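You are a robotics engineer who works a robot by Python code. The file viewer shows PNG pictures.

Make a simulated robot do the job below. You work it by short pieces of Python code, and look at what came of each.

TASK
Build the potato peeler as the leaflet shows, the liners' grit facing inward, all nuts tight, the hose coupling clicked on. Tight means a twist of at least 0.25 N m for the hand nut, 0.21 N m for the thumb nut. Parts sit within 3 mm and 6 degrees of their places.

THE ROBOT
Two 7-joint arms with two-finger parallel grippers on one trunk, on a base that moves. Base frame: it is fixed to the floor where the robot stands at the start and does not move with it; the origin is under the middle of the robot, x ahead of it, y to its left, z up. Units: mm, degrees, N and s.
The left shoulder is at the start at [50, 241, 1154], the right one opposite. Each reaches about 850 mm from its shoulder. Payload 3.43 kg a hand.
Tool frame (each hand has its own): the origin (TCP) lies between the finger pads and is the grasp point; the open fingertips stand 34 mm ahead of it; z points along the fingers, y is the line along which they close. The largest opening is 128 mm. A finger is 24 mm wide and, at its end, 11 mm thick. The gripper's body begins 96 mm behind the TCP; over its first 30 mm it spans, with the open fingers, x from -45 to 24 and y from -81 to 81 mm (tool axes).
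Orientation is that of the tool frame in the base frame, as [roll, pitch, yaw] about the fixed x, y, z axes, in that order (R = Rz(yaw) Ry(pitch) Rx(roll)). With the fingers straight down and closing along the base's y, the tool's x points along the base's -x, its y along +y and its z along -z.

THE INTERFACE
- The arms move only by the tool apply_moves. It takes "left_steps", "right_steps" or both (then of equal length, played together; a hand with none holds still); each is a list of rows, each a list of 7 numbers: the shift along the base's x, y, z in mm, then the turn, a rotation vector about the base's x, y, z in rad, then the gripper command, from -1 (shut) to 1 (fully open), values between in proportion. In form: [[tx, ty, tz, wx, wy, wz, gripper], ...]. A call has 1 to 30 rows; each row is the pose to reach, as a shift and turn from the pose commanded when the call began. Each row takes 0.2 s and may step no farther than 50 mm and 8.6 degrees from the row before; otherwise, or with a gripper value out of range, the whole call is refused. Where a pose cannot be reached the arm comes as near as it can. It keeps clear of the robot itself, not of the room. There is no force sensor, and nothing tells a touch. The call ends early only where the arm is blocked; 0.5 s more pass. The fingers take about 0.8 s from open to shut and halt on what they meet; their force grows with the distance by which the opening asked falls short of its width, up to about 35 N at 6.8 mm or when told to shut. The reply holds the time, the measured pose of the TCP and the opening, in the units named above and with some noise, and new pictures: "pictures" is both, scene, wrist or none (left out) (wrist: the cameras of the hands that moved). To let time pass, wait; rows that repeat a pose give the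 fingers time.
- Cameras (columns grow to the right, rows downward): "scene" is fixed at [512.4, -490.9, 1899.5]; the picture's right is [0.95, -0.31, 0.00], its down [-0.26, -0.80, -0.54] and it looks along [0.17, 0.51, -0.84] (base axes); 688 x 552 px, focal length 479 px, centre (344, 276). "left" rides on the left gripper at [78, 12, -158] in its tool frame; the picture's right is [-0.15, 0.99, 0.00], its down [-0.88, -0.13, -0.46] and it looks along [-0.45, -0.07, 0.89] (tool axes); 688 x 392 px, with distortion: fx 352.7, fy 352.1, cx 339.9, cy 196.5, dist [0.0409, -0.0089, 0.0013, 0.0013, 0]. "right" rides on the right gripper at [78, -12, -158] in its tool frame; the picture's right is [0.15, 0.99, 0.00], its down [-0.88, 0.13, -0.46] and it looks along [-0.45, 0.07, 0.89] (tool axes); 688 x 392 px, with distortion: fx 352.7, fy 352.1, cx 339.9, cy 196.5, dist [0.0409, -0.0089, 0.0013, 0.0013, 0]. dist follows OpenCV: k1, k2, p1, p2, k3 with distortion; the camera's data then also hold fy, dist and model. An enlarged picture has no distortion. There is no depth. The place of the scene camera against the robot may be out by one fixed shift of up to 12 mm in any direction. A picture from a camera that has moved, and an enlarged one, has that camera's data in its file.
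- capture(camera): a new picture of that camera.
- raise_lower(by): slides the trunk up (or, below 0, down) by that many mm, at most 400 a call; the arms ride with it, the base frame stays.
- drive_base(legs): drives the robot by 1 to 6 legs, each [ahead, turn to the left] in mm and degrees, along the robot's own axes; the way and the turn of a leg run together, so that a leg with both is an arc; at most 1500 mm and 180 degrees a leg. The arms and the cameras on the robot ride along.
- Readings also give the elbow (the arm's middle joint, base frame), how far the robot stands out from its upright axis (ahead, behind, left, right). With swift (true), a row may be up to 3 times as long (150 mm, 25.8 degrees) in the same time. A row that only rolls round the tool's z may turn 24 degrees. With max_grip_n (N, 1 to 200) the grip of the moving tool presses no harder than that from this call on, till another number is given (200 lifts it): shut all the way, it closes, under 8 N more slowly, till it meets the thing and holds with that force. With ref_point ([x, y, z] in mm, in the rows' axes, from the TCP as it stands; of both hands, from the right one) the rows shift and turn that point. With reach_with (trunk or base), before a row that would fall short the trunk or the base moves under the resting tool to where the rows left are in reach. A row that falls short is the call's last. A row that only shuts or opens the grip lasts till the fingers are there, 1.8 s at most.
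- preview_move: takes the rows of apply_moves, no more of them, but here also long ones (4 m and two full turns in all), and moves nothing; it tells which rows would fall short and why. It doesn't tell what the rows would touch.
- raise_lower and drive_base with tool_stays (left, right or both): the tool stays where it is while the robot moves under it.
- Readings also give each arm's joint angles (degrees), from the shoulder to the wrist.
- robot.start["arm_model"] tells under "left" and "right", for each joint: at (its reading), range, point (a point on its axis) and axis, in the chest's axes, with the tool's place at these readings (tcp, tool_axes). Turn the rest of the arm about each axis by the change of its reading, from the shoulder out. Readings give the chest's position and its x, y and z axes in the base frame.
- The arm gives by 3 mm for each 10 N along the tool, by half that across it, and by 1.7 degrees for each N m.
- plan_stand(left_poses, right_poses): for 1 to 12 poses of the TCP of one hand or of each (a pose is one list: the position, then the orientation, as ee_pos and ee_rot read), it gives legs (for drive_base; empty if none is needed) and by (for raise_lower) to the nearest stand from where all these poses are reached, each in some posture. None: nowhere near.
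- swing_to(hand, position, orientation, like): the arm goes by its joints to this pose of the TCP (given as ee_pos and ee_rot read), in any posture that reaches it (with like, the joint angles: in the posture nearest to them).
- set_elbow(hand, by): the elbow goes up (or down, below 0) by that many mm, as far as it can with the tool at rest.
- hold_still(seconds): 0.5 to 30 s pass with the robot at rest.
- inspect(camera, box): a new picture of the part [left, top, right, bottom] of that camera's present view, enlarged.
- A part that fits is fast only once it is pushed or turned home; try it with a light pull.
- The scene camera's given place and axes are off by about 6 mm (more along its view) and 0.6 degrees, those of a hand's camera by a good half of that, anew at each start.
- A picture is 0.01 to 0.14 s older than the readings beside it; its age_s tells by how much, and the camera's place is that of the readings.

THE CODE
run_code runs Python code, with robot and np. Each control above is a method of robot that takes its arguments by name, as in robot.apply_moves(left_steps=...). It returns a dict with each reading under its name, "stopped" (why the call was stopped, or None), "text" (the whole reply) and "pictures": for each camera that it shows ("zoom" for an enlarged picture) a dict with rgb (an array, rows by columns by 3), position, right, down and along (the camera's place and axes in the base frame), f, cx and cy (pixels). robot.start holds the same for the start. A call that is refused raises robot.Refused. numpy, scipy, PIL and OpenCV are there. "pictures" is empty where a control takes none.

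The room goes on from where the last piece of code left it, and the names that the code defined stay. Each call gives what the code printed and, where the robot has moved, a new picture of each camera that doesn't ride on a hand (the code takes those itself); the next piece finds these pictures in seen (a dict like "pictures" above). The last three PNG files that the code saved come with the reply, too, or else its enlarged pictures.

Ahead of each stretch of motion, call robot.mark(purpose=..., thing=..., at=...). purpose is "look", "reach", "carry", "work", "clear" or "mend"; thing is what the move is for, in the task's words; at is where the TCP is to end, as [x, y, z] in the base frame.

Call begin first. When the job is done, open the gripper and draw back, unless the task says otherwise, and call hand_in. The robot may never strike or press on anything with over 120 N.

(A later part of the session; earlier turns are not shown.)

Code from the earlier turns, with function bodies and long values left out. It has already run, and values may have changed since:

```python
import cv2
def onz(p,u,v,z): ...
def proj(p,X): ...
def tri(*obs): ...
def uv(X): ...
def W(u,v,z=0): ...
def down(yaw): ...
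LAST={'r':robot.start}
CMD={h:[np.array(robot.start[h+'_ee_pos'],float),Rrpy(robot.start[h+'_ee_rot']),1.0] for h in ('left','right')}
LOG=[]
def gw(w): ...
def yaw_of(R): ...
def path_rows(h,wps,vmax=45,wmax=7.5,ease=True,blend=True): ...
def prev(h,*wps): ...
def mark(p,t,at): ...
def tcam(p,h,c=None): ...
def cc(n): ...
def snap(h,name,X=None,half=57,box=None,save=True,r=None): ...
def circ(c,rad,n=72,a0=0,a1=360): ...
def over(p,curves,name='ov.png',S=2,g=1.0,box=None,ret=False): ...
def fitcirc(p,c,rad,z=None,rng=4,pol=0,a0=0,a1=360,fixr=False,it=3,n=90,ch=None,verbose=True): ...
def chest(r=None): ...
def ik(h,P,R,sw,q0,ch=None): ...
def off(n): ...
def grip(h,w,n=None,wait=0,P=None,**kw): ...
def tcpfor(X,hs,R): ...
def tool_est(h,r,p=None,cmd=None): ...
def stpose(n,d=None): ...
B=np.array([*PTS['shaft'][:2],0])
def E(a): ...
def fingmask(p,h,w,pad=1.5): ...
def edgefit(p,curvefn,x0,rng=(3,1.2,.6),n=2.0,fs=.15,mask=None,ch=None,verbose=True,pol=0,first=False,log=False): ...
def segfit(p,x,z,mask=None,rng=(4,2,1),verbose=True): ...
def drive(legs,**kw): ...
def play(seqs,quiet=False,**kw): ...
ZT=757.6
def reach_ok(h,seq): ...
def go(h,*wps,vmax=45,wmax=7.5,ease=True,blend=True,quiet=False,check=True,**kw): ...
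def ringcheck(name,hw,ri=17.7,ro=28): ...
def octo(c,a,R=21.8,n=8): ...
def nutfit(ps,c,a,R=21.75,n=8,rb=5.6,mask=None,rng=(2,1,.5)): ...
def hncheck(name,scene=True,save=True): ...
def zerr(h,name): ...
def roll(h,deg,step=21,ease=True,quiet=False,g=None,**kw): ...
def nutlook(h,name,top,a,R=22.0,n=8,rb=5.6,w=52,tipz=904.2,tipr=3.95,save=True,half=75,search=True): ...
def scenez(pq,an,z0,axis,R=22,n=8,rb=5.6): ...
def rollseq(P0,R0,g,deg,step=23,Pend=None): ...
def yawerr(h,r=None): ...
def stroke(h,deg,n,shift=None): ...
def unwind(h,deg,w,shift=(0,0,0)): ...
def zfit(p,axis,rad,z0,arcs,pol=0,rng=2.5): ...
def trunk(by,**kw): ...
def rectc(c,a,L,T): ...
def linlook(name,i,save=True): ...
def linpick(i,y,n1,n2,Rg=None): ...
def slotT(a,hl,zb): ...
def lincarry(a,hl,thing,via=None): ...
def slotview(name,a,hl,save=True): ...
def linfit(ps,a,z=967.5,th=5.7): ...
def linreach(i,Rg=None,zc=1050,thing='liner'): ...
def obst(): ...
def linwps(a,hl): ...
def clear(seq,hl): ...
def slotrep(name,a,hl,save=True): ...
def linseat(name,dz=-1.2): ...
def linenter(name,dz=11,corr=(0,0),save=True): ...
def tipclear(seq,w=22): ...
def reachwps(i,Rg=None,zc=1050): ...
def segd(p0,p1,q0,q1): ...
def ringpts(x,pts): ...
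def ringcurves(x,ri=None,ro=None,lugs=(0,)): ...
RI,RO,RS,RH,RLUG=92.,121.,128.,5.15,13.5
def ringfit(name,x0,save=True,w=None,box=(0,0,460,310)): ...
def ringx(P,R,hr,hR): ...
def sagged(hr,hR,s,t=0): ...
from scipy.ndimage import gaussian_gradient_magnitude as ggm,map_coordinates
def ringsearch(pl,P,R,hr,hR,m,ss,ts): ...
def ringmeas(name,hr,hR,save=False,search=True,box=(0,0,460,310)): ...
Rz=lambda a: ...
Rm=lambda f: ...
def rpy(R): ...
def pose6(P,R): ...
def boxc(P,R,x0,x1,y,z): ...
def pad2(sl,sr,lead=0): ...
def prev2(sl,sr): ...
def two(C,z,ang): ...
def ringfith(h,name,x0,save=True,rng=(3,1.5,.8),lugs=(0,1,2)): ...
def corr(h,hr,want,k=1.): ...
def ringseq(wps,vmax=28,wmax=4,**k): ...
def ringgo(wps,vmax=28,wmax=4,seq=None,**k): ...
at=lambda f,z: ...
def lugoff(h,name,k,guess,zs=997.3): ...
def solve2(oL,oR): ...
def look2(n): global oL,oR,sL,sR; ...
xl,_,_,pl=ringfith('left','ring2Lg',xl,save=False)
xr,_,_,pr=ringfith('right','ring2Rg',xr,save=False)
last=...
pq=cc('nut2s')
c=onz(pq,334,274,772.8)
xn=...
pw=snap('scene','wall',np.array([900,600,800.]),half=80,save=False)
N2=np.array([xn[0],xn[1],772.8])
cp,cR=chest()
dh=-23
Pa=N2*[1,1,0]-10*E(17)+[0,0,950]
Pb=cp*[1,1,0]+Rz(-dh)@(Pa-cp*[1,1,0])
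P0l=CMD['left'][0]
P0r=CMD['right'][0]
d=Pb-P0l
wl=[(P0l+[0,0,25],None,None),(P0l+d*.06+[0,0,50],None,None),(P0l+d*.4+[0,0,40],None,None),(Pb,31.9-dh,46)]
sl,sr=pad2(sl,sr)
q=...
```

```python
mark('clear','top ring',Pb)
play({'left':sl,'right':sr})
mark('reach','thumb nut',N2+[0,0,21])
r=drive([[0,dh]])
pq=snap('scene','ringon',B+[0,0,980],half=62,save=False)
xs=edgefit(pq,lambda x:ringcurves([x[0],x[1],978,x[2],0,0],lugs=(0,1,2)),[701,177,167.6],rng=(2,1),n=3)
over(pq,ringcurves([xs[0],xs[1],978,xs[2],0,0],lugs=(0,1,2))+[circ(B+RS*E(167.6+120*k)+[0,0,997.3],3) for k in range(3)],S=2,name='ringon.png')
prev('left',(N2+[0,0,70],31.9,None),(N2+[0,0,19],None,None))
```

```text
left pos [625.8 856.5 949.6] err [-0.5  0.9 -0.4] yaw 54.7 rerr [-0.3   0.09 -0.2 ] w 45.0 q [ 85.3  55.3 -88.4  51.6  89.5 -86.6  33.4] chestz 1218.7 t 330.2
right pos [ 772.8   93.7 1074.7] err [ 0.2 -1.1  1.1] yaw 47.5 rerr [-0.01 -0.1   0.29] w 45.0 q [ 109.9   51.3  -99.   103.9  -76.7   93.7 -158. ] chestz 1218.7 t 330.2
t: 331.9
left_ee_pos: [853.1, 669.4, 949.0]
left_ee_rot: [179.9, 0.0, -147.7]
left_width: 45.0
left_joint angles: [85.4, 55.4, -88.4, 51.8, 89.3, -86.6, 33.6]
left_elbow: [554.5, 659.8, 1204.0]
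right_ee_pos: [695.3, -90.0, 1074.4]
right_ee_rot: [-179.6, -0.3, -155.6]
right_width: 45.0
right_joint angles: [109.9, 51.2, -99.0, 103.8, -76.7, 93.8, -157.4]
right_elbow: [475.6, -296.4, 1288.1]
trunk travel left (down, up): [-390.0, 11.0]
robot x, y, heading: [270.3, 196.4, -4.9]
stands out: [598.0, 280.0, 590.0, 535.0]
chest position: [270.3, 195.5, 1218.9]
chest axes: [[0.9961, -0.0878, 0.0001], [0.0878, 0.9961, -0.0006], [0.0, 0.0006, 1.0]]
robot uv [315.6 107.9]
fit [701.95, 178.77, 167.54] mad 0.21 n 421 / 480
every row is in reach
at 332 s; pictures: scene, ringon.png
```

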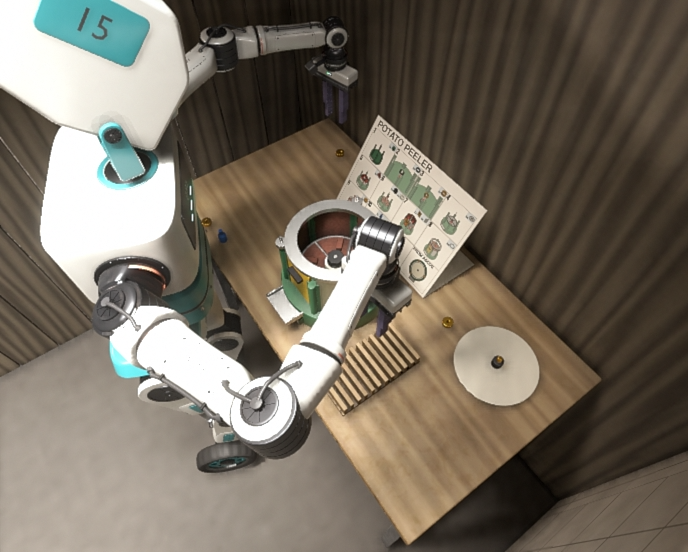

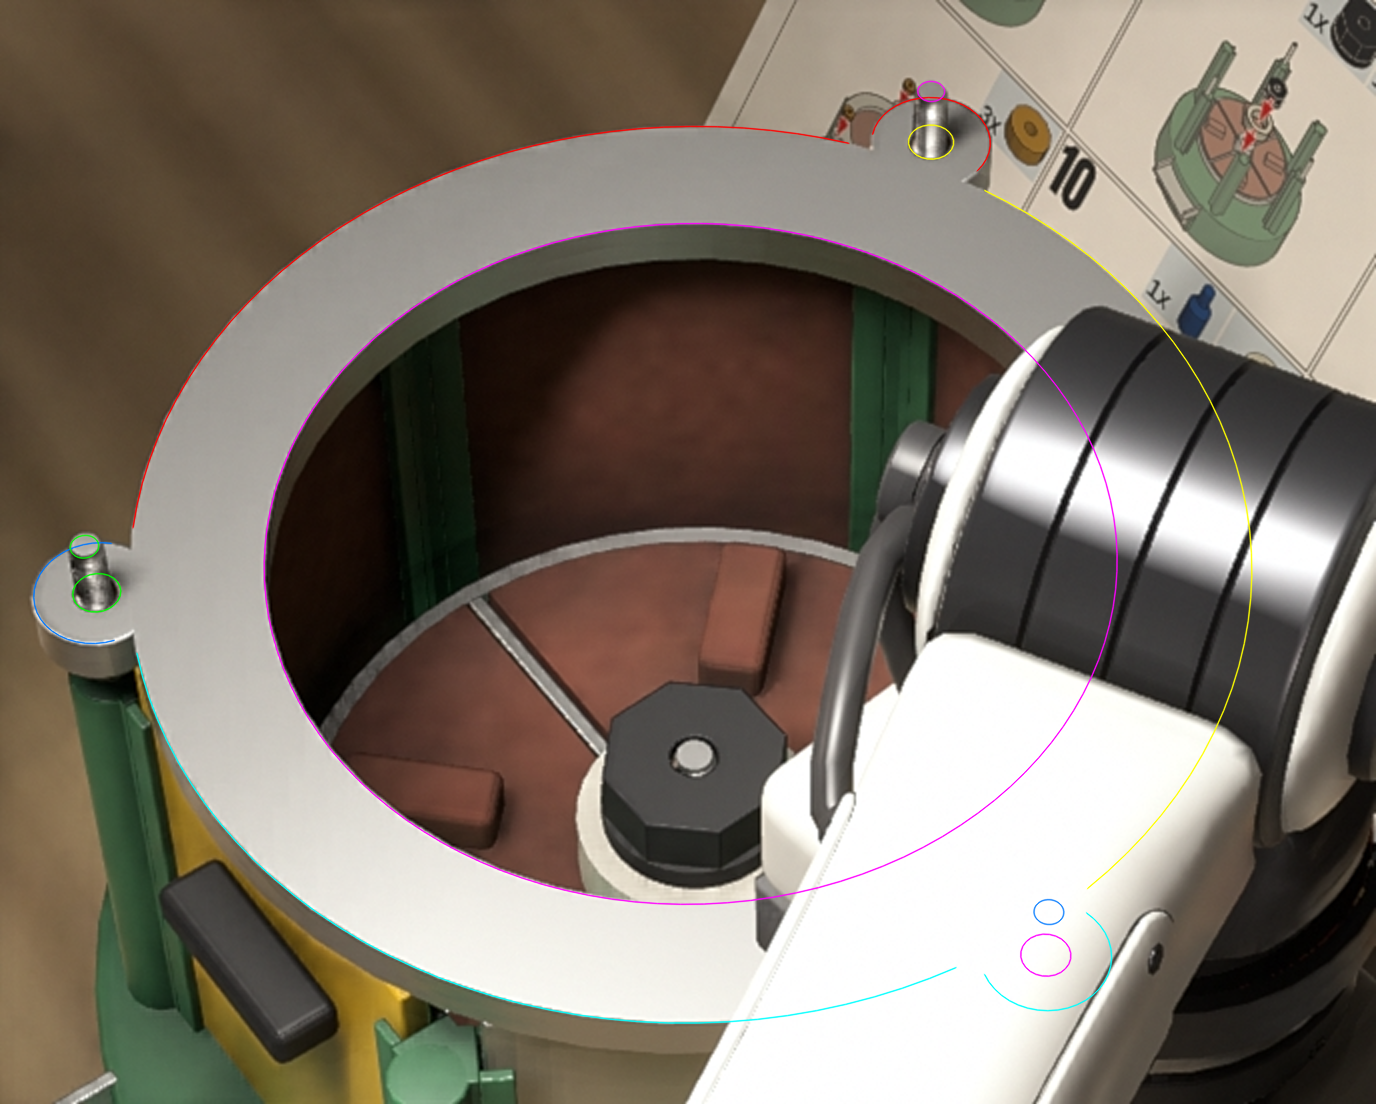

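```python
go('left',(N2+[0,0,100],31.9,None),(N2+[0,0,66],None,46))
pn=snap('left','n2a',N2,half=57,save=False)
def nutfit(p,c,a,z=None,R=14.4,rb=4.45,h=None,free=False,srch=4):
    z=c[2] if z is None else z;m=None if h is None else fingmask(p,h,LAST['r'][h+'_width'],0)
    G=ggm(np.log(p['rgb'].astype(float).mean(2)+12),2.0)*(1 if m is None else ~m);best=None
    for da in np.arange(-15,15,3.):
        for dx in np.arange(-srch,srch+.1,.5):
            for dy in np.arange(-srch,srch+.1,.5):
                cc_=np.array([c[0]+dx,c[1]+dy,z]);o=octo(cc_,a+da,R,12);X=np.vstack([o[:-1]*(1-t)+o[1:]*t for t in(0,.33,.66)]+[circ(cc_,rb,24)])
                q=proj(p,X);sc=np.sqrt(map_coordinates(G,[q[:,1],q[:,0]],order=1)).sum()
                if best is None or sc>best[0]: best=(sc,cc_,a+da)
    _,c,a=best
    if free:
        x=edgefit(p,lambda x:[octo([x[0],x[1],z],x[2],x[3],12),circ([x[0],x[1],z],x[4],16)],[c[0],c[1],a,R,rb],rng=(.6,.4),log=True,n=.8,mask=m)
    else:
        x=edgefit(p,lambda x:[octo([x[0],x[1],z],x[2],R,12),circ([x[0],x[1],z],rb,16)],[c[0],c[1],a],rng=(.6,.4),log=True,n=.8,mask=m)
    return np.array([x[0],x[1],z]),x[2],x
c,an,x=nutfit(pn,N2,16.9,h='left',free=True)
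over(pn,[octo(c,an,x[3],12),circ(c,x[4]),octo(c-[0,0,12],an,x[3],12)],S=2,g=.7,name='n2a.png')
X,e=tri((pn,*proj(pn,c)[0]),(cc('nut2s'),*proj(cc('nut2s'),N2)[0]));print(X,e,off('n2a'))
```

```text
left pos [864.8 667.1 839.5] err [-1.   0.4  0.7] yaw 32.0 rerr [-0.14  0.03  0.1 ] w 45.0 q [ 72.7  46.  -86.   36.   90.  -75.3  26.8] chestz 1218.7 t 333.0
fit [865.96, 668.32, 17.27, 14.79, 4.47] mad 0.08 n 135 / 140
[866.5 668.6 771. ] [0.1 0.1] (array([ 0.1, -0.2,  0.6]), array([-0.2, -0. ,  0.2]))
at 333 s; pictures: scene, n2a.png
```

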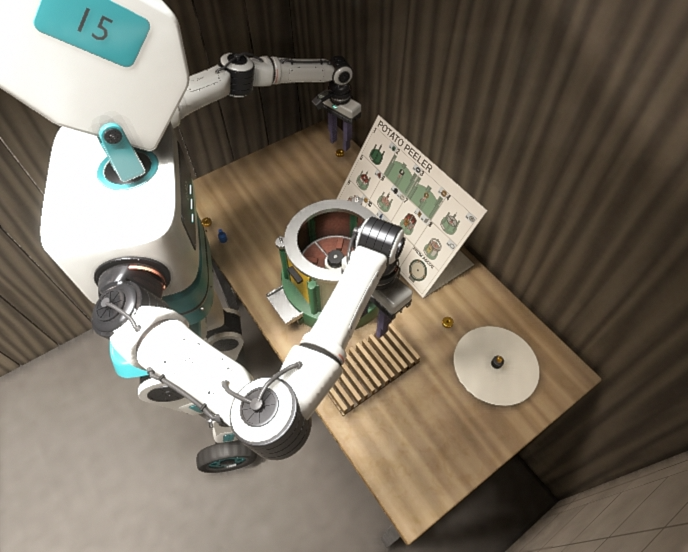

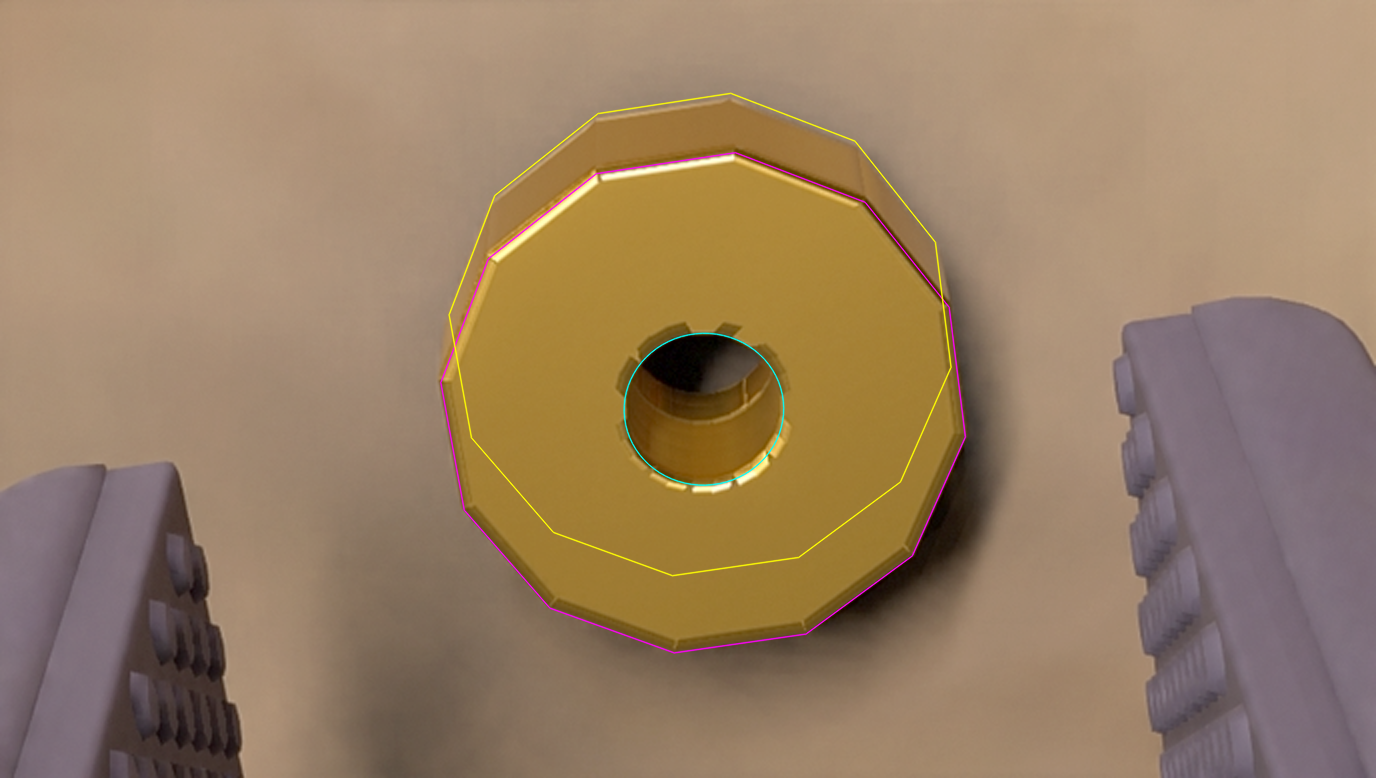

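```python
d,dr=off('n2a');c2=np.array([866.2,668.5,772.4])
Pg=c2*[1,1,0]+[0,0,795]-d*[.8,.8,.5]
go('left',(Pg+[0,0,18],32.2,None),(Pg,None,None),vmax=20)
def nuthold(h,name,c,an,save=True):
    pn=snap(h,name,c,half=57,save=False)
    c,an,x=nutfit(pn,c,an,h=h,R=14.8,srch=3)
    P,R=stpose(name);hn=R.T@(c-P);lag=(an+15-yaw_of(R)-90+15)%30-15
    print('nut in tool',np.round(hn,2).tolist(),'lag %.1f'%lag,off(name))
    if save: over(pn,[octo(c,an,14.8,12),circ(c,4.45),octo(c-[0,0,11],an,14.8,12)],S=1,g=.7,name=name+'.png')
    return c,an,hn
c,an,hn=nuthold('left','n2b',c2,17.3,save=False)
grip('left',0,n=20,P=CMD['left'][0]+CMD['left'][1]@(hn*[.8,.8,0]))
c,an,hn=nuthold('left','n2c',c,an)
```

```text
left pos [864.  668.8 793.7] err [-2.2  0.2 -1. ] yaw 32.0 rerr [-0.08 -0.05 -0.2 ] w 45.0 q [ 68.1  39.1 -84.   22.9  90.9 -71.3  19.9] chestz 1218.7 t 334.2
fit [865.86, 668.31, 17.0] mad 0.07 n 139 / 140
nut in tool [0.02, -0.57, 21.88] lag -0.1 (array([-0.6,  0.2, -0.4]), array([-0.1, -0.1, -0.1]))
left pos [864.2 668.3 794.2] err [-2.2  0.1 -0.5] yaw 32.0 rerr [ 0.   0.  -0.2] w 29.4 q [ 68.1  39.3 -84.   23.5  90.7 -71.3  20.4] chestz 1218.7 t 335.7
fit [866.01, 668.0, 16.98] mad 0.06 n 110 / 140
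nut in tool [-0.06, -0.1, 22.08] lag -0.1 (array([-0.5, -0.2, -0.2]), array([-0. , -0. , -0.1]))
at 336 s; pictures: scene, n2c.png
```

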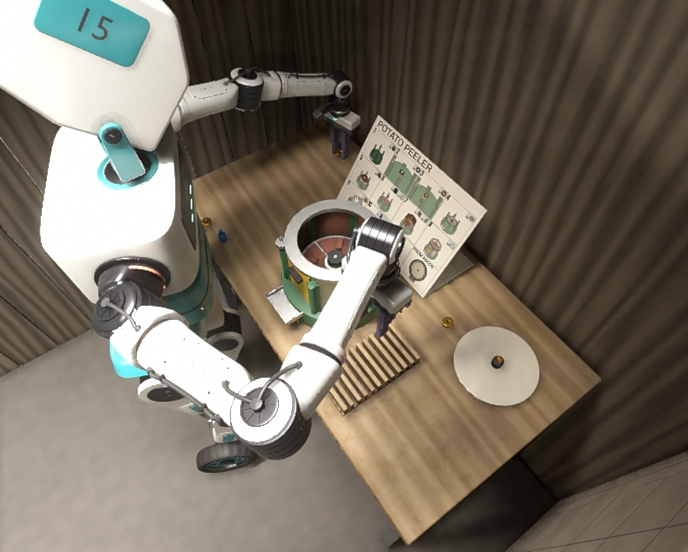

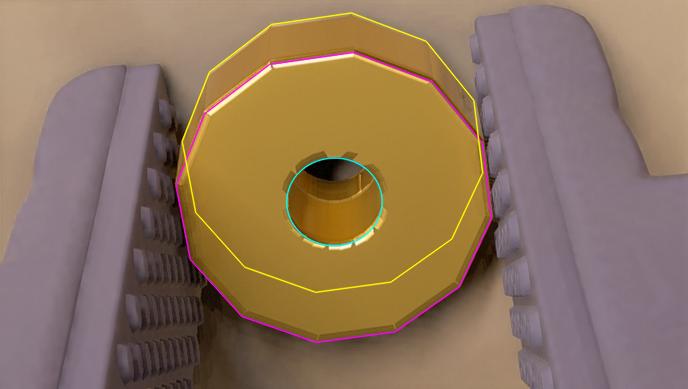

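```python
NH=15.
S2=B+127.8*E(47.6)+[0,0,997.3];Rn=down(100);T=tcpfor(S2+[0,0,NH+12],hn,Rn)
wl=[(CMD['left'][0]+[0,0,30],None,None),(W(1005,378,900),35,None),(W(930,305,1025),55,None),(W(852,100,1064),92,None),(T+[0,0,6],Rn,None),(T,None,None)]
mark('carry','thumb nut',T-[0,0,28])
go('left',*wl,vmax=42)
P,R=tool_est('left',LAST['r'])
pn=snap('left','n2d',S2+[0,0,-5],half=57,save=False);P,R=stpose('n2d')
lugc=S2*[1,1,0]+[0,0,979.5]
over(pn,[octo(P+R@hn,an+68,14.8,12),circ(lugc,13.5),circ(lugc,5.15),circ(S2,4),circ(B+[0,0,979.5],121,200),circ(B+[0,0,979.5],92,200)],S=2,g=.7,name='n2d.png')
pq=snap('scene','n2ds',S2+[0,0,5],half=20,save=False)
over(pq,[octo(P+R@hn,an+68,14.8,12),circ(lugc,13.5),circ(lugc,5.15),circ(S2,3),octo(P+R@hn-[0,0,11],an+68,14.8,12)],S=1,g=.7,name='n2ds.png');print(P+R@hn,S2,off('n2d'))
```

```text
left pos [ 785.6  272.4 1047.1] err [-1.5  1.3  0.7] yaw 99.6 rerr [-0.1  -0.02 -0.4 ] w 29.4 q [ 94.1  27.  -84.8  85.1  93.1 -97.2 163.1] chestz 1221.8 t 339.3
[ 786.2  271.9 1025. ] [787.1 271.1 997.3] (array([-0.9,  0.8,  0.7]), array([-0.2, -0. , -0.4]))
at 339 s; pictures: scene, n2d.png, n2ds.png
```

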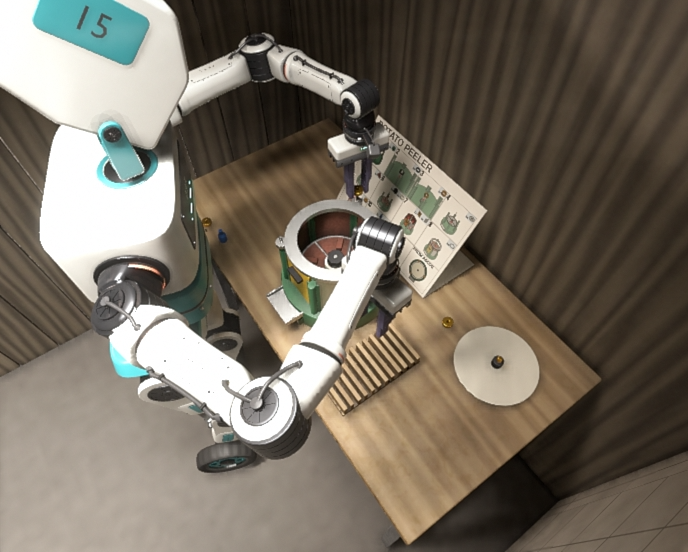

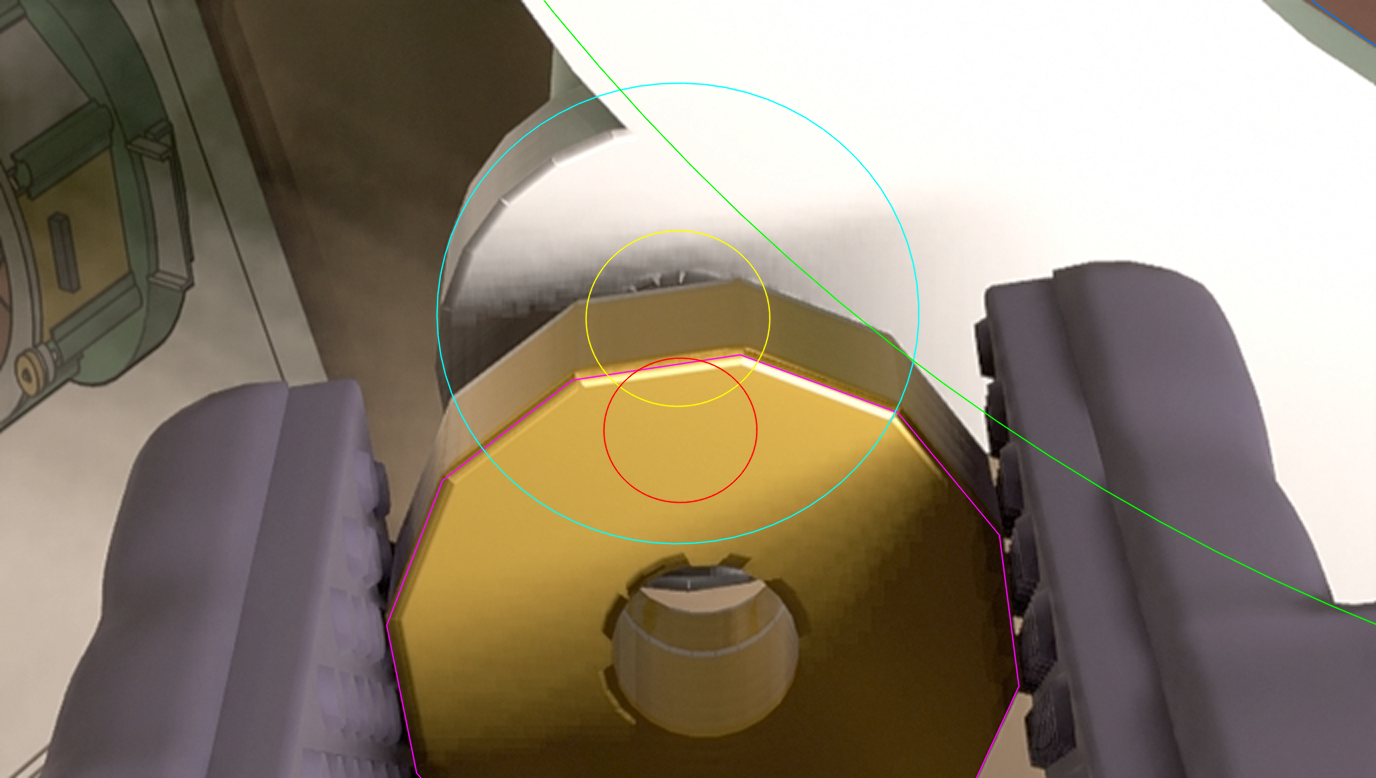

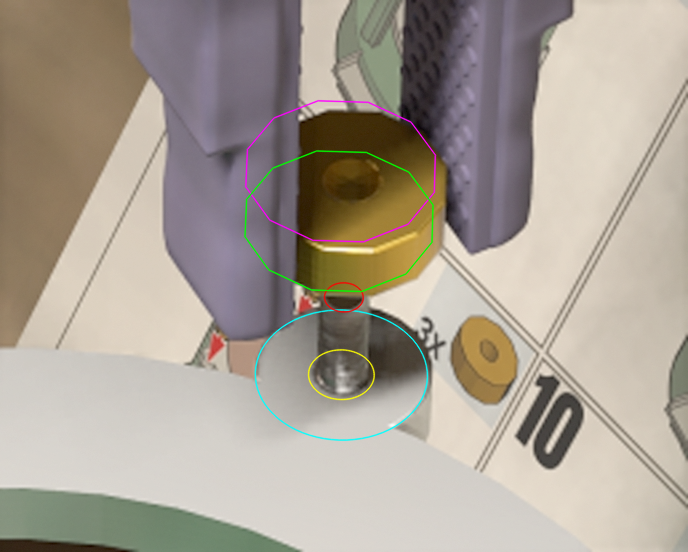

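```python
ZR=979.5
def lugfit(p,h,k,c0,z=ZR,srch=4,hn_=None,name=None):
    """fit lug + ring outline near stud k (angle 167.6+120k) in a hand picture"""
    an_=167.6+120*k
    def cv(x):
        c=np.array([x[0],x[1],z]);cb=c-RS*E(an_)
        return [circ(c,13.5,20,an_-100,an_+100),circ(cb,121,10,an_+7.5,an_+25),circ(cb,121,10,an_-25,an_-7.5),circ(cb,92,20,an_-30,an_+30),circ(c,5.15,16)]
    m=fingmask(p,h,LAST['r'][h+'_width'],.5).astype(np.uint8)
    if hn_ is not None:
        q=tcam(p,h);cv2.fillConvexPoly(m,cv2.convexHull(proj(q,np.vstack([circ(hn_,15.6,24),circ(hn_+[0,0,12],15.6,24)])).astype(np.int32)),1)
    m=m>0;G=ggm(np.log(p['rgb'].astype(float).mean(2)+12),2.0)*(~m);best=None
    for dx in np.arange(-srch,srch+.1,.4):
        for dy in np.arange(-srch,srch+.1,.4):
            q=proj(p,np.vstack(cv([c0[0]+dx,c0[1]+dy])));sc=np.sqrt(map_coordinates(G,[q[:,1],q[:,0]],order=1)).sum()
            if best is None or sc>best[0]: best=(sc,[c0[0]+dx,c0[1]+dy])
    x=edgefit(p,cv,best[1],rng=(.7,.4),n=.8,mask=m,log=True)
    if name: over(p,cv(x),S=1,g=.8,name=name+'.png')
    return np.array([x[0],x[1],z])
pn=snap('left','n2e',S2+[0,0,-5],half=80,save=False)
Lh=lugfit(pn,'left',2,S2+2.3*E(100),hn_=hn,name='n2e');P,R=stpose('n2e');Nh=P+R@hn
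pq=cc('n2ds')
Ls,_=fitcirc(pq,[787.1,271.1,ZR],5.15,rng=1.2,a0=[(170,350)],fixr=True);Ns=onz(pq,350.5,178.5,Nh[2])
Ss=onz(pq,344,297,997.3)
def reltri(Lh,Nh,oh,Ls,Ns,os_):
    # unknown: true lug-nut vector v ; each view gives it up to a slide along its ray
    dh=(Lh-oh)/np.linalg.norm(Lh-oh);ds=(Ns-os_)/np.linalg.norm(Ns-os_)
    t=np.linalg.lstsq(np.stack([dh,ds],1),(Ls-Ns)-(Lh-Nh),rcond=None)[0]
    v1=Lh+t[0]*dh-Nh;v2=Ls-(Ns+t[1]*ds);print('lug-nut',v1.round(2).tolist(),v2.round(2).tolist(),'hand only',(Lh-Nh).round(2).tolist());return (v1+v2)/2
v=reltri(Lh,Nh,pn['position'],Ls,Ns,pq['position'])
```

```text
fit [786.79, 273.68] mad 0.04 n 73 / 272
circle [787.85, 272.5, 979.5] r 5.15 mad 0.20 n 45
lug-nut [0.56, 1.36, -44.33] [0.25, 1.56, -44.25] hand only [0.54, 1.78, -45.5]
at 339 s; pictures: n2e.png
```

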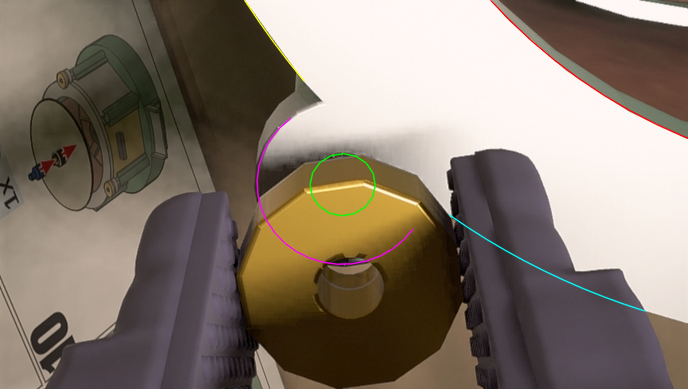

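```python
ZR=980.7
go('left',(CMD['left'][0]+[v[0],v[1],-9],None,None),vmax=12)
def nutalign(h,name,k,hn,scene=True):
    S=B+127.8*E(167.6+120*k)+[0,0,997.3]
    pn=snap(h,name,S+[0,0,-5],half=80,save=False);P,R=stpose(name);Nh=P+R@hn
    Lh=lugfit(pn,h,k,Nh,z=ZR,srch=3.2,hn_=hn,name=name)
    print('nut top',Nh,'lug-nut',(Lh-Nh).round(2).tolist(),off(name))
    if scene:
        pq=snap('scene',name+'s',S,half=20,save=False)
        over(pq,[circ([S[0],S[1],Nh[2]],4.45),circ([S[0],S[1],ZR],5.15),circ(S,3)],S=1,g=.7,name=name+'s.png')
    return Lh-Nh
v=nutalign('left','n2f',2,hn)
```

```text
left pos [ 786.5  272.6 1037.2] err [-1.   0.1 -0.2] yaw 100.0 rerr [-0.21  0.06 -0.  ] w 29.4 q [ 93.1  27.3 -85.2  85.3  92.3 -96.3 163.4] chestz 1221.8 t 339.9
fit [786.42, 273.18] mad 0.06 n 60 / 272
nut top [ 787.1  272.5 1014.9] lug-nut [-0.71, 0.68, -34.15] (array([-0.4, -0. , -0.4]), array([-0.2,  0. ,  0.1]))
at 340 s; pictures: scene, n2f.png, n2fs.png
```

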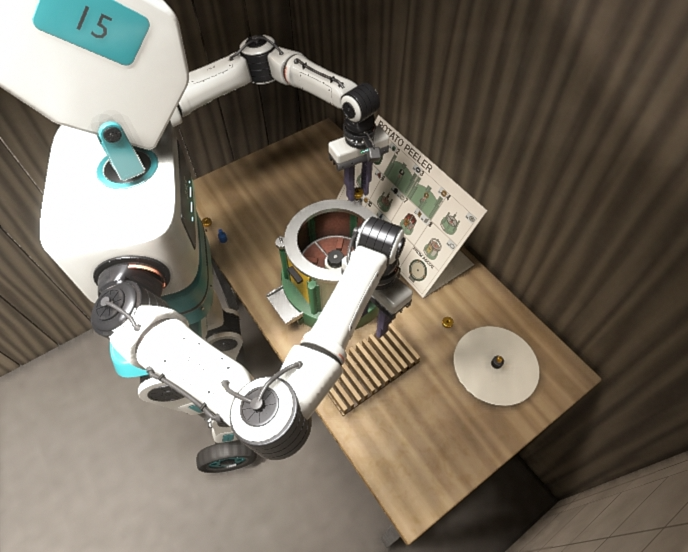

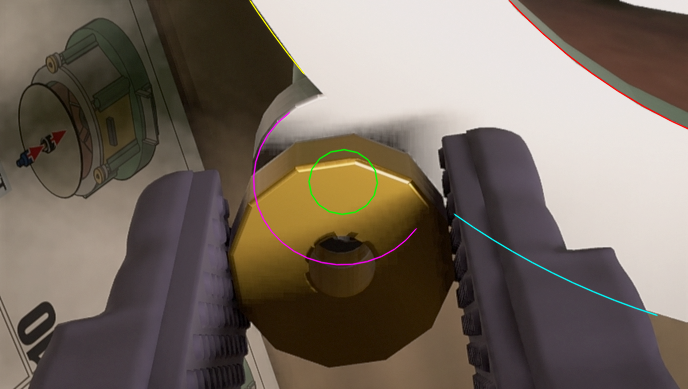

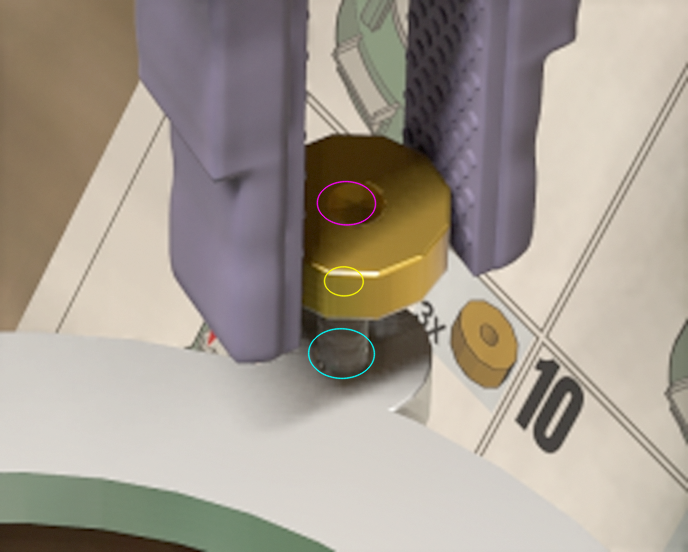

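```python
P0=CMD['left'][0]+[-1.1,.75,0];R0=CMD['left'][1]
play({'left':[(P0-[0,0,z],R0,-1.) for z in(.5,2.5,5,7.5)]})
v=nutalign('left','n2g',2,hn)
```

```text
left pos [ 785.1  272.7 1029.2] err [-1.3 -0.6 -0.7] yaw 99.9 rerr [-0.21  0.06 -0.1 ] w 29.4 q [ 92.5  27.6 -85.4  85.9  91.8 -95.7 163.6] chestz 1221.8 t 341.0
fit [787.18, 272.33] mad 0.08 n 57 / 272
nut top [ 786.3  272.7 1008.2] lug-nut [0.87, -0.38, -27.52] (array([-0.2, -0.6,  0.4]), array([-0.2, -0. , -0. ]))
at 341 s; pictures: scene, n2g.png, n2gs.png
```

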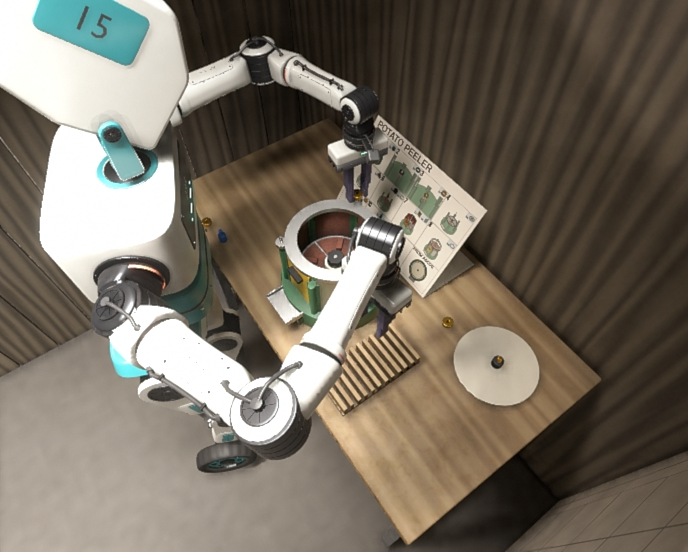

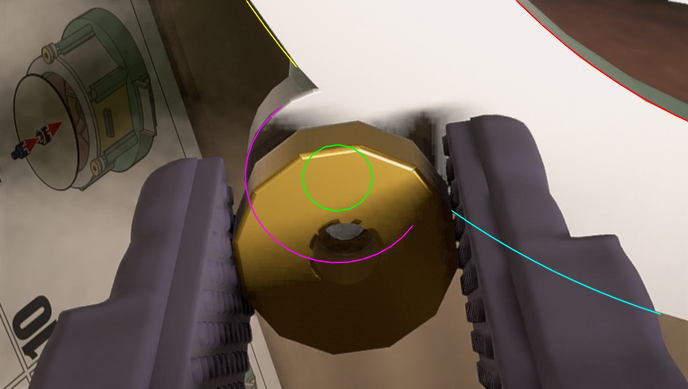

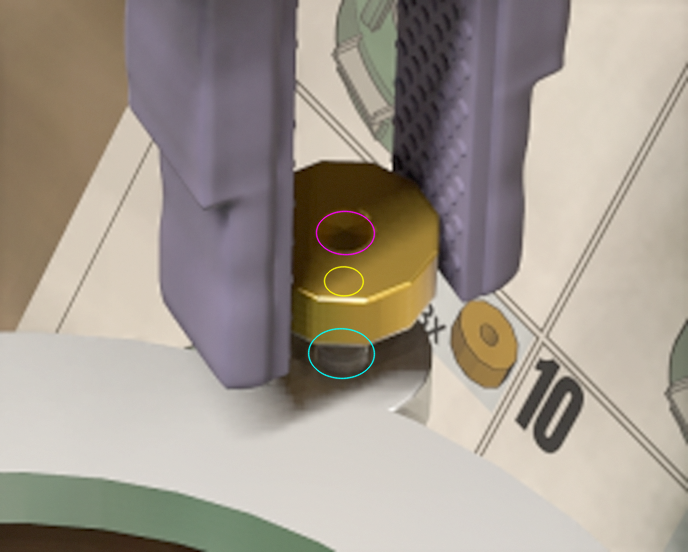

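```python
P0=CMD['left'][0]+[.3,-.1,0];R0=CMD['left'][1]
play({'left':[(P0-[0,0,z],R0,-1.) for z in(2.5,5,7.5,9)]})
v=nutalign('left','n2h',2,hn)
```

```text
left pos [ 786.3  272.1 1022. ] err [-0.4 -1.1  1.1] yaw 100.0 rerr [-0.31  0.05 -0.  ] w 29.4 q [ 92.3  27.7 -86.8  86.   91.7 -94.2 163.6] chestz 1222.2 t 342.1
fit [786.97, 272.77] mad 0.05 n 44 / 272
nut top [787.  272.5 999.6] lug-nut [-0.01, 0.25, -18.92] (array([ 0.2, -0.6,  0.8]), array([-0.2, -0. ,  0.1]))
at 342 s; pictures: scene, n2h.png, n2hs.png
```

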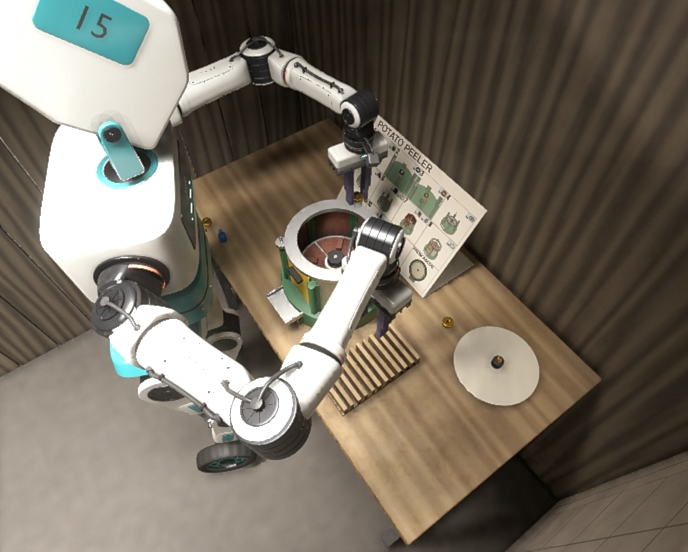

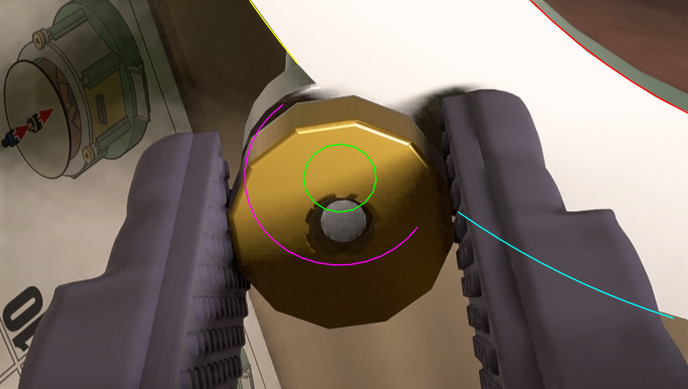

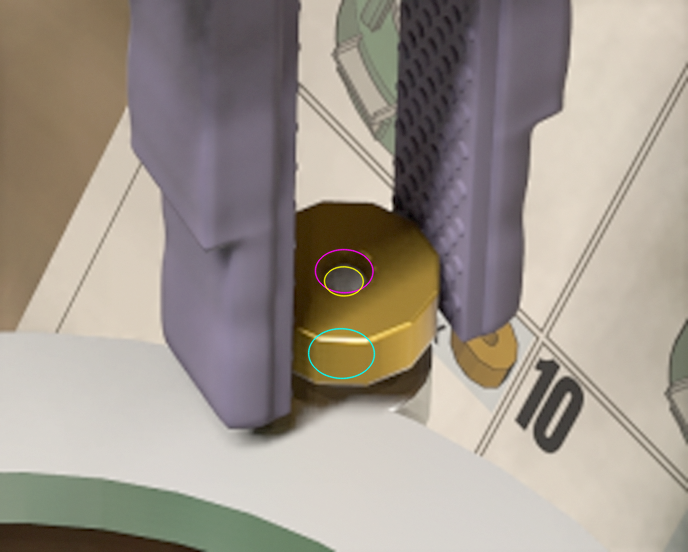

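```python
P0=CMD['left'][0].copy()
play({'left':[(P0-[0,0,2],CMD['left'][1],-1.)]})
def nutz(name,k,an=None,save=True,half=20):
    """height of the nut top from the scene camera, relative to the stud top"""
    S=B+127.8*E(167.6+120*k)+[0,0,997.3];pq=snap('scene',name,S,half=half,save=False)
    if save: over(pq,[circ([S[0],S[1],z],4.45) for z in(1000,995)]+[circ(S,3)],S=1,g=.7,name=name+'.png')
    return pq
v=nutalign('left','n2i',2,hn)
```

```text
left pos [ 785.6  273.1 1019.3] err [-1.1 -0.1  0.4] yaw 100.0 rerr [-0.31  0.05 -0.  ] w 29.4 q [ 92.2  27.7 -86.8  86.   91.7 -94.2 163.6] chestz 1222.3 t 342.6
fit [787.0, 273.5] mad 0.05 n 50 / 272
nut top [786.9 273.  998.7] lug-nut [0.14, 0.48, -17.97] (array([ 0.1, -0.1,  1.9]), array([-0.2, -0. ,  0.1]))
at 343 s; pictures: scene, n2i.png, n2is.png
```

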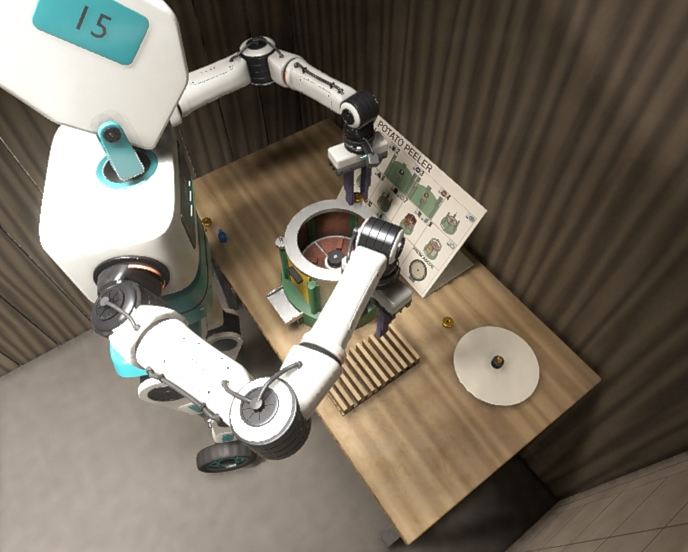

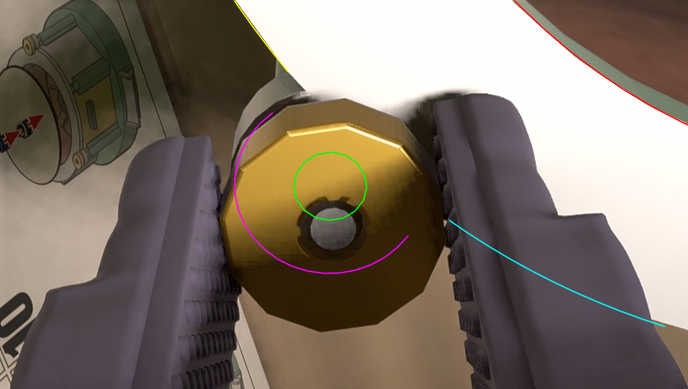

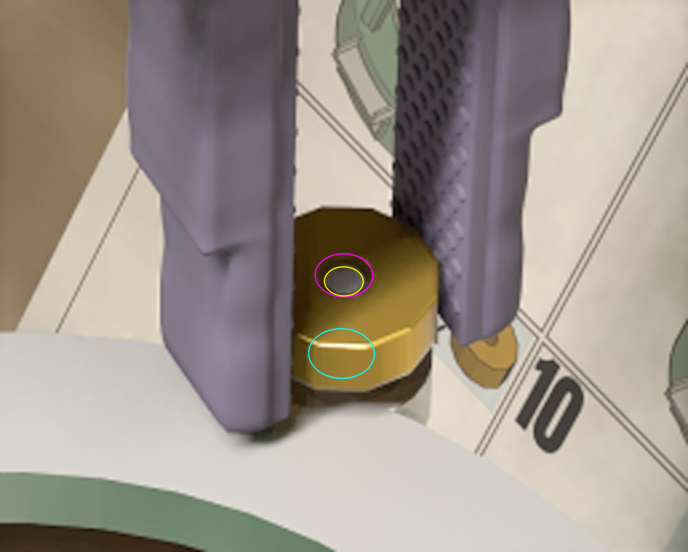

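```python
print([l for l in LAST['r']['text'].split('\n') if 'allow' in l])
mark('work','thumb nut',CMD['left'][0]-[0,0,3])
def stroke2(h,deg,n,dz=0.,close=True):
    P0,R0,g=CMD[h]
    seq=([(P0,R0,-1.)] if close else [])+rollseq(P0,R0,-1.,-deg)
    r=play({h:seq},quiet=True,max_grip_n=n)
    print('stroke: yaw err %.2f %.2f'%yawerr(h),'w',r[h+'_width'],'err',np.array(r[h+'_ee_pos'])-CMD[h][0],'j7',r[h+'_joint angles'][6],'t',r['t'])
def nutstate(h,name,k,save=True,ztop=None):
    S=B+127.8*E(167.6+120*k)+[0,0,997.3];P,R=tool_est(h,LAST['r'])
    c=np.array([P[0],P[1],ztop or P[2]-22])
    pn=snap(h,name,c,half=57,save=False);c,an,x=nutfit(pn,c,0,h=h,R=14.8,srch=3);P,R=stpose(name)
    lag=(an+15-yaw_of(R)-90+15)%30-15
    # stud tip: slide along the ray onto the nut's axis
    s,rs=fitcirc(pn,c,2.95,rng=1.0,verbose=False,fixr=True);o=pn['position'];d=s-o;t=((c[:2]-o[:2])@d[:2])/(d[:2]@d[:2]);X=o+t*d
    print('nut-tcp',np.round(c-P,2).tolist(),'angle %.1f lag %.1f'%(an%30,lag),'stud tip above nut top %.2f'%(X[2]-c[2]),'side',np.round(X[:2]-c[:2],2),'tcp-cmd',P-CMD[h][0])
    if save: over(pn,[octo(c,an,14.8,12),circ(c,4.45),circ(s,2.95)],S=1,g=.6,name=name+'.png')
    return c,an,lag,P
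nutstate('left','n2j',2)
stroke2('left',322,15,close=False)
nutstate('left','n2k',2);pq=nutz('n2ks',2)
```

```text
["left joints allow a turn about the tool's z of: [330.0, -10.0]"]
fit [786.91, 272.69, -4.34] mad 0.08 n 108 / 140
nut-tcp [0.15, -0.34, -22.22] angle 25.7 lag 0.6 stud tip above nut top -0.77 side [-0.1 -0. ] tcp-cmd [ 0.1 -0.1  1.9]
stroke: yaw err -0.30 -0.30 w 29.2 err [-1.5 -0.6  0.5] j7 -158.9 t 346.4
fit [785.47, 272.6, 3.94] mad 0.06 n 97 / 140
nut-tcp [-0.1, -0.03, -22.11] angle 3.9 lag 1.2 stud tip above nut top 0.52 side [-0. -0.] tcp-cmd [-1.1 -0.5  0.6]
at 346 s; pictures: scene, n2j.png, n2k.png, n2ks.png
```

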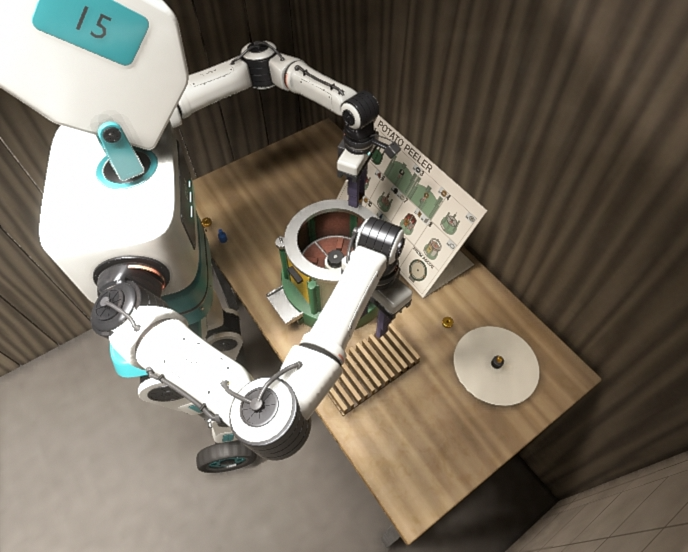

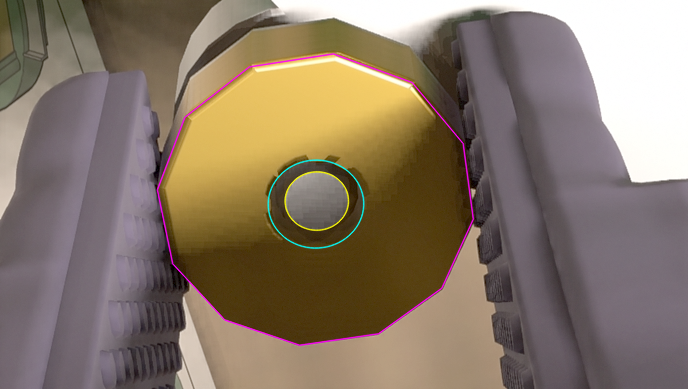

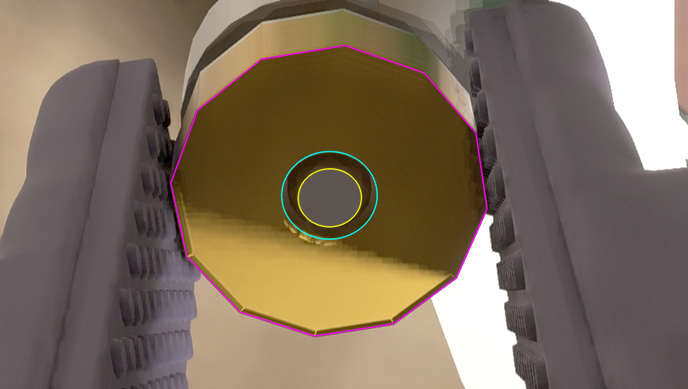

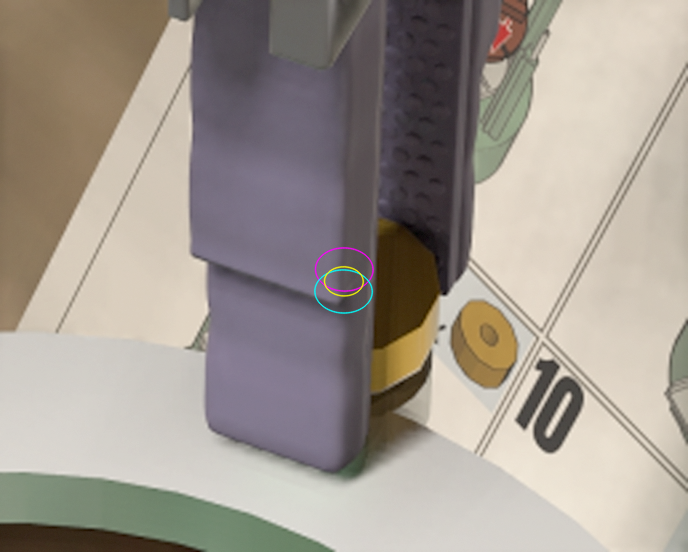

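```python
unwind('left',301,40,(0.3,0.1,-1.0))
c,an,lag,P=nutstate('left','n2l',2,ztop=996.8,save=False)
sh=(c-P)*[1,1,0];print(sh)
stroke('left',306,15,shift=sh*.8)
c,an,lag,P=nutstate('left','n2m',2,ztop=995.6)
```

```text
unwind: yaw err 0.20 0.14 j7 142.3
fit [786.49, 272.96, 3.79] mad 0.09 n 139 / 140
nut-tcp [-1.26, -0.47, -21.49] angle 3.8 lag -0.4 stud tip above nut top 0.32 side [-0.  0.] tcp-cmd [0.8 0.2 0.4]
[-1.3 -0.5 -0. ]
stroke: yaw err -0.50 -0.50 w 27.6 err [-0.3 -1.3 -0.2] j7 -163.9 t 355.3
fit [785.84, 272.18, 5.36] mad 0.15 n 97 / 140
nut-tcp [-0.56, 0.56, -22.54] angle 5.4 lag 7.8 stud tip above nut top 1.89 side [0. 0.] tcp-cmd [ 0.4 -1.3  0.3]
at 355 s; pictures: scene, n2m.png
```

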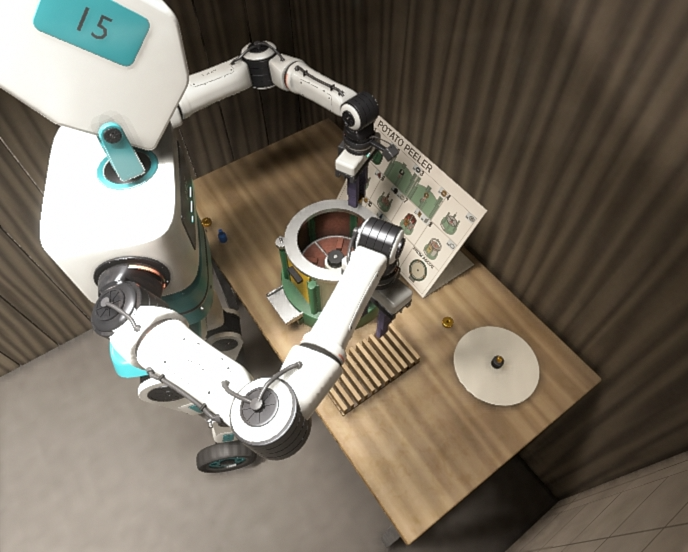

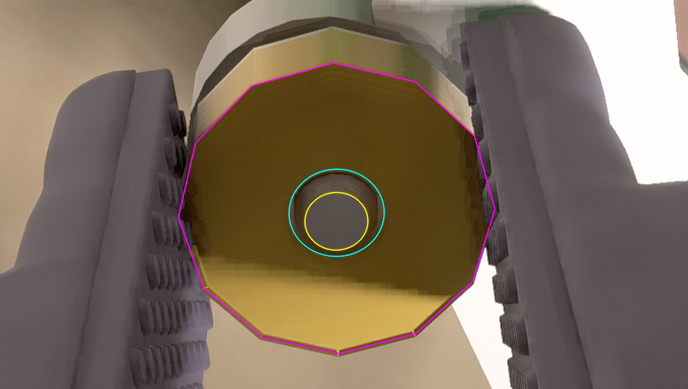

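```python
unwind('left',308,40,(-0.3,0.4,-1.1))
c,an,lag,P=nutstate('left','n2n',2,ztop=995.4,save=False)
sh=(c-P)*[1,1,0];print(sh)
stroke('left',100,15,shift=sh*.8)
c,an,lag,P=nutstate('left','n2o',2,ztop=995.1)
```

```text
unwind: yaw err -0.20 -0.19 j7 144.5
fit [786.82, 273.54, 5.2] mad 0.10 n 129 / 140
nut-tcp [0.89, -0.21, -22.34] angle 5.2 lag -0.6 stud tip above nut top 1.23 side [-0.  0.] tcp-cmd [0.3 0.5 1. ]
[ 0.9 -0.2 -0. ]
stroke: yaw err -0.20 -0.31 w 27.4 err [-0.8 -2.1 -0.8] j7 44.2 t 362.5
fit [786.71, 270.53, -11.04] mad 0.07 n 101 / 140
nut-tcp [0.72, -0.26, -21.39] angle 19.0 lag -6.8 stud tip above nut top 1.63 side [-0.1 -0.1] tcp-cmd [-0.4 -2.3 -0.3]
at 363 s; pictures: scene, n2o.png
```

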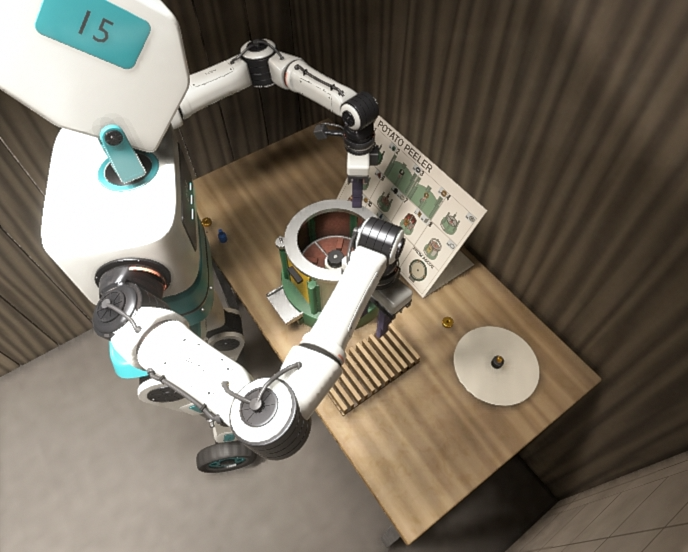

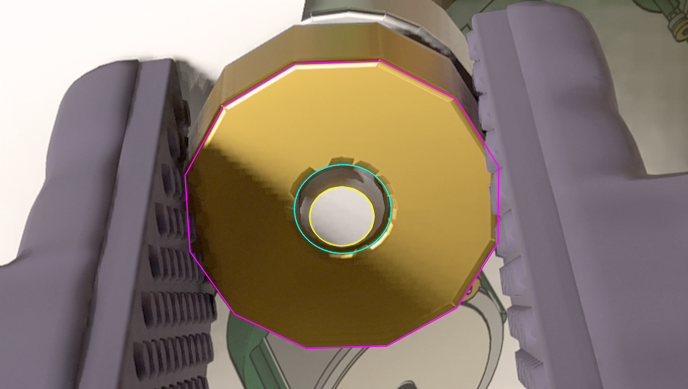

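```python
stroke2('left',100,15,close=False)
c,an,lag,P=nutstate('left','n2p',2,ztop=994.7)
```

```text
stroke: yaw err -0.40 -0.35 w 27.4 err [-0.9 -2.  -1.1] j7 -55.9 t 364.4
fit [784.78, 269.77, 10.41] mad 0.15 n 97 / 140
nut-tcp [-0.88, -1.2, -22.0] angle 10.4 lag -5.2 stud tip above nut top 1.36 side [ 0.1 -0.1] tcp-cmd [-0.7 -2.1 -0.1]
at 364 s; pictures: scene, n2p.png
```

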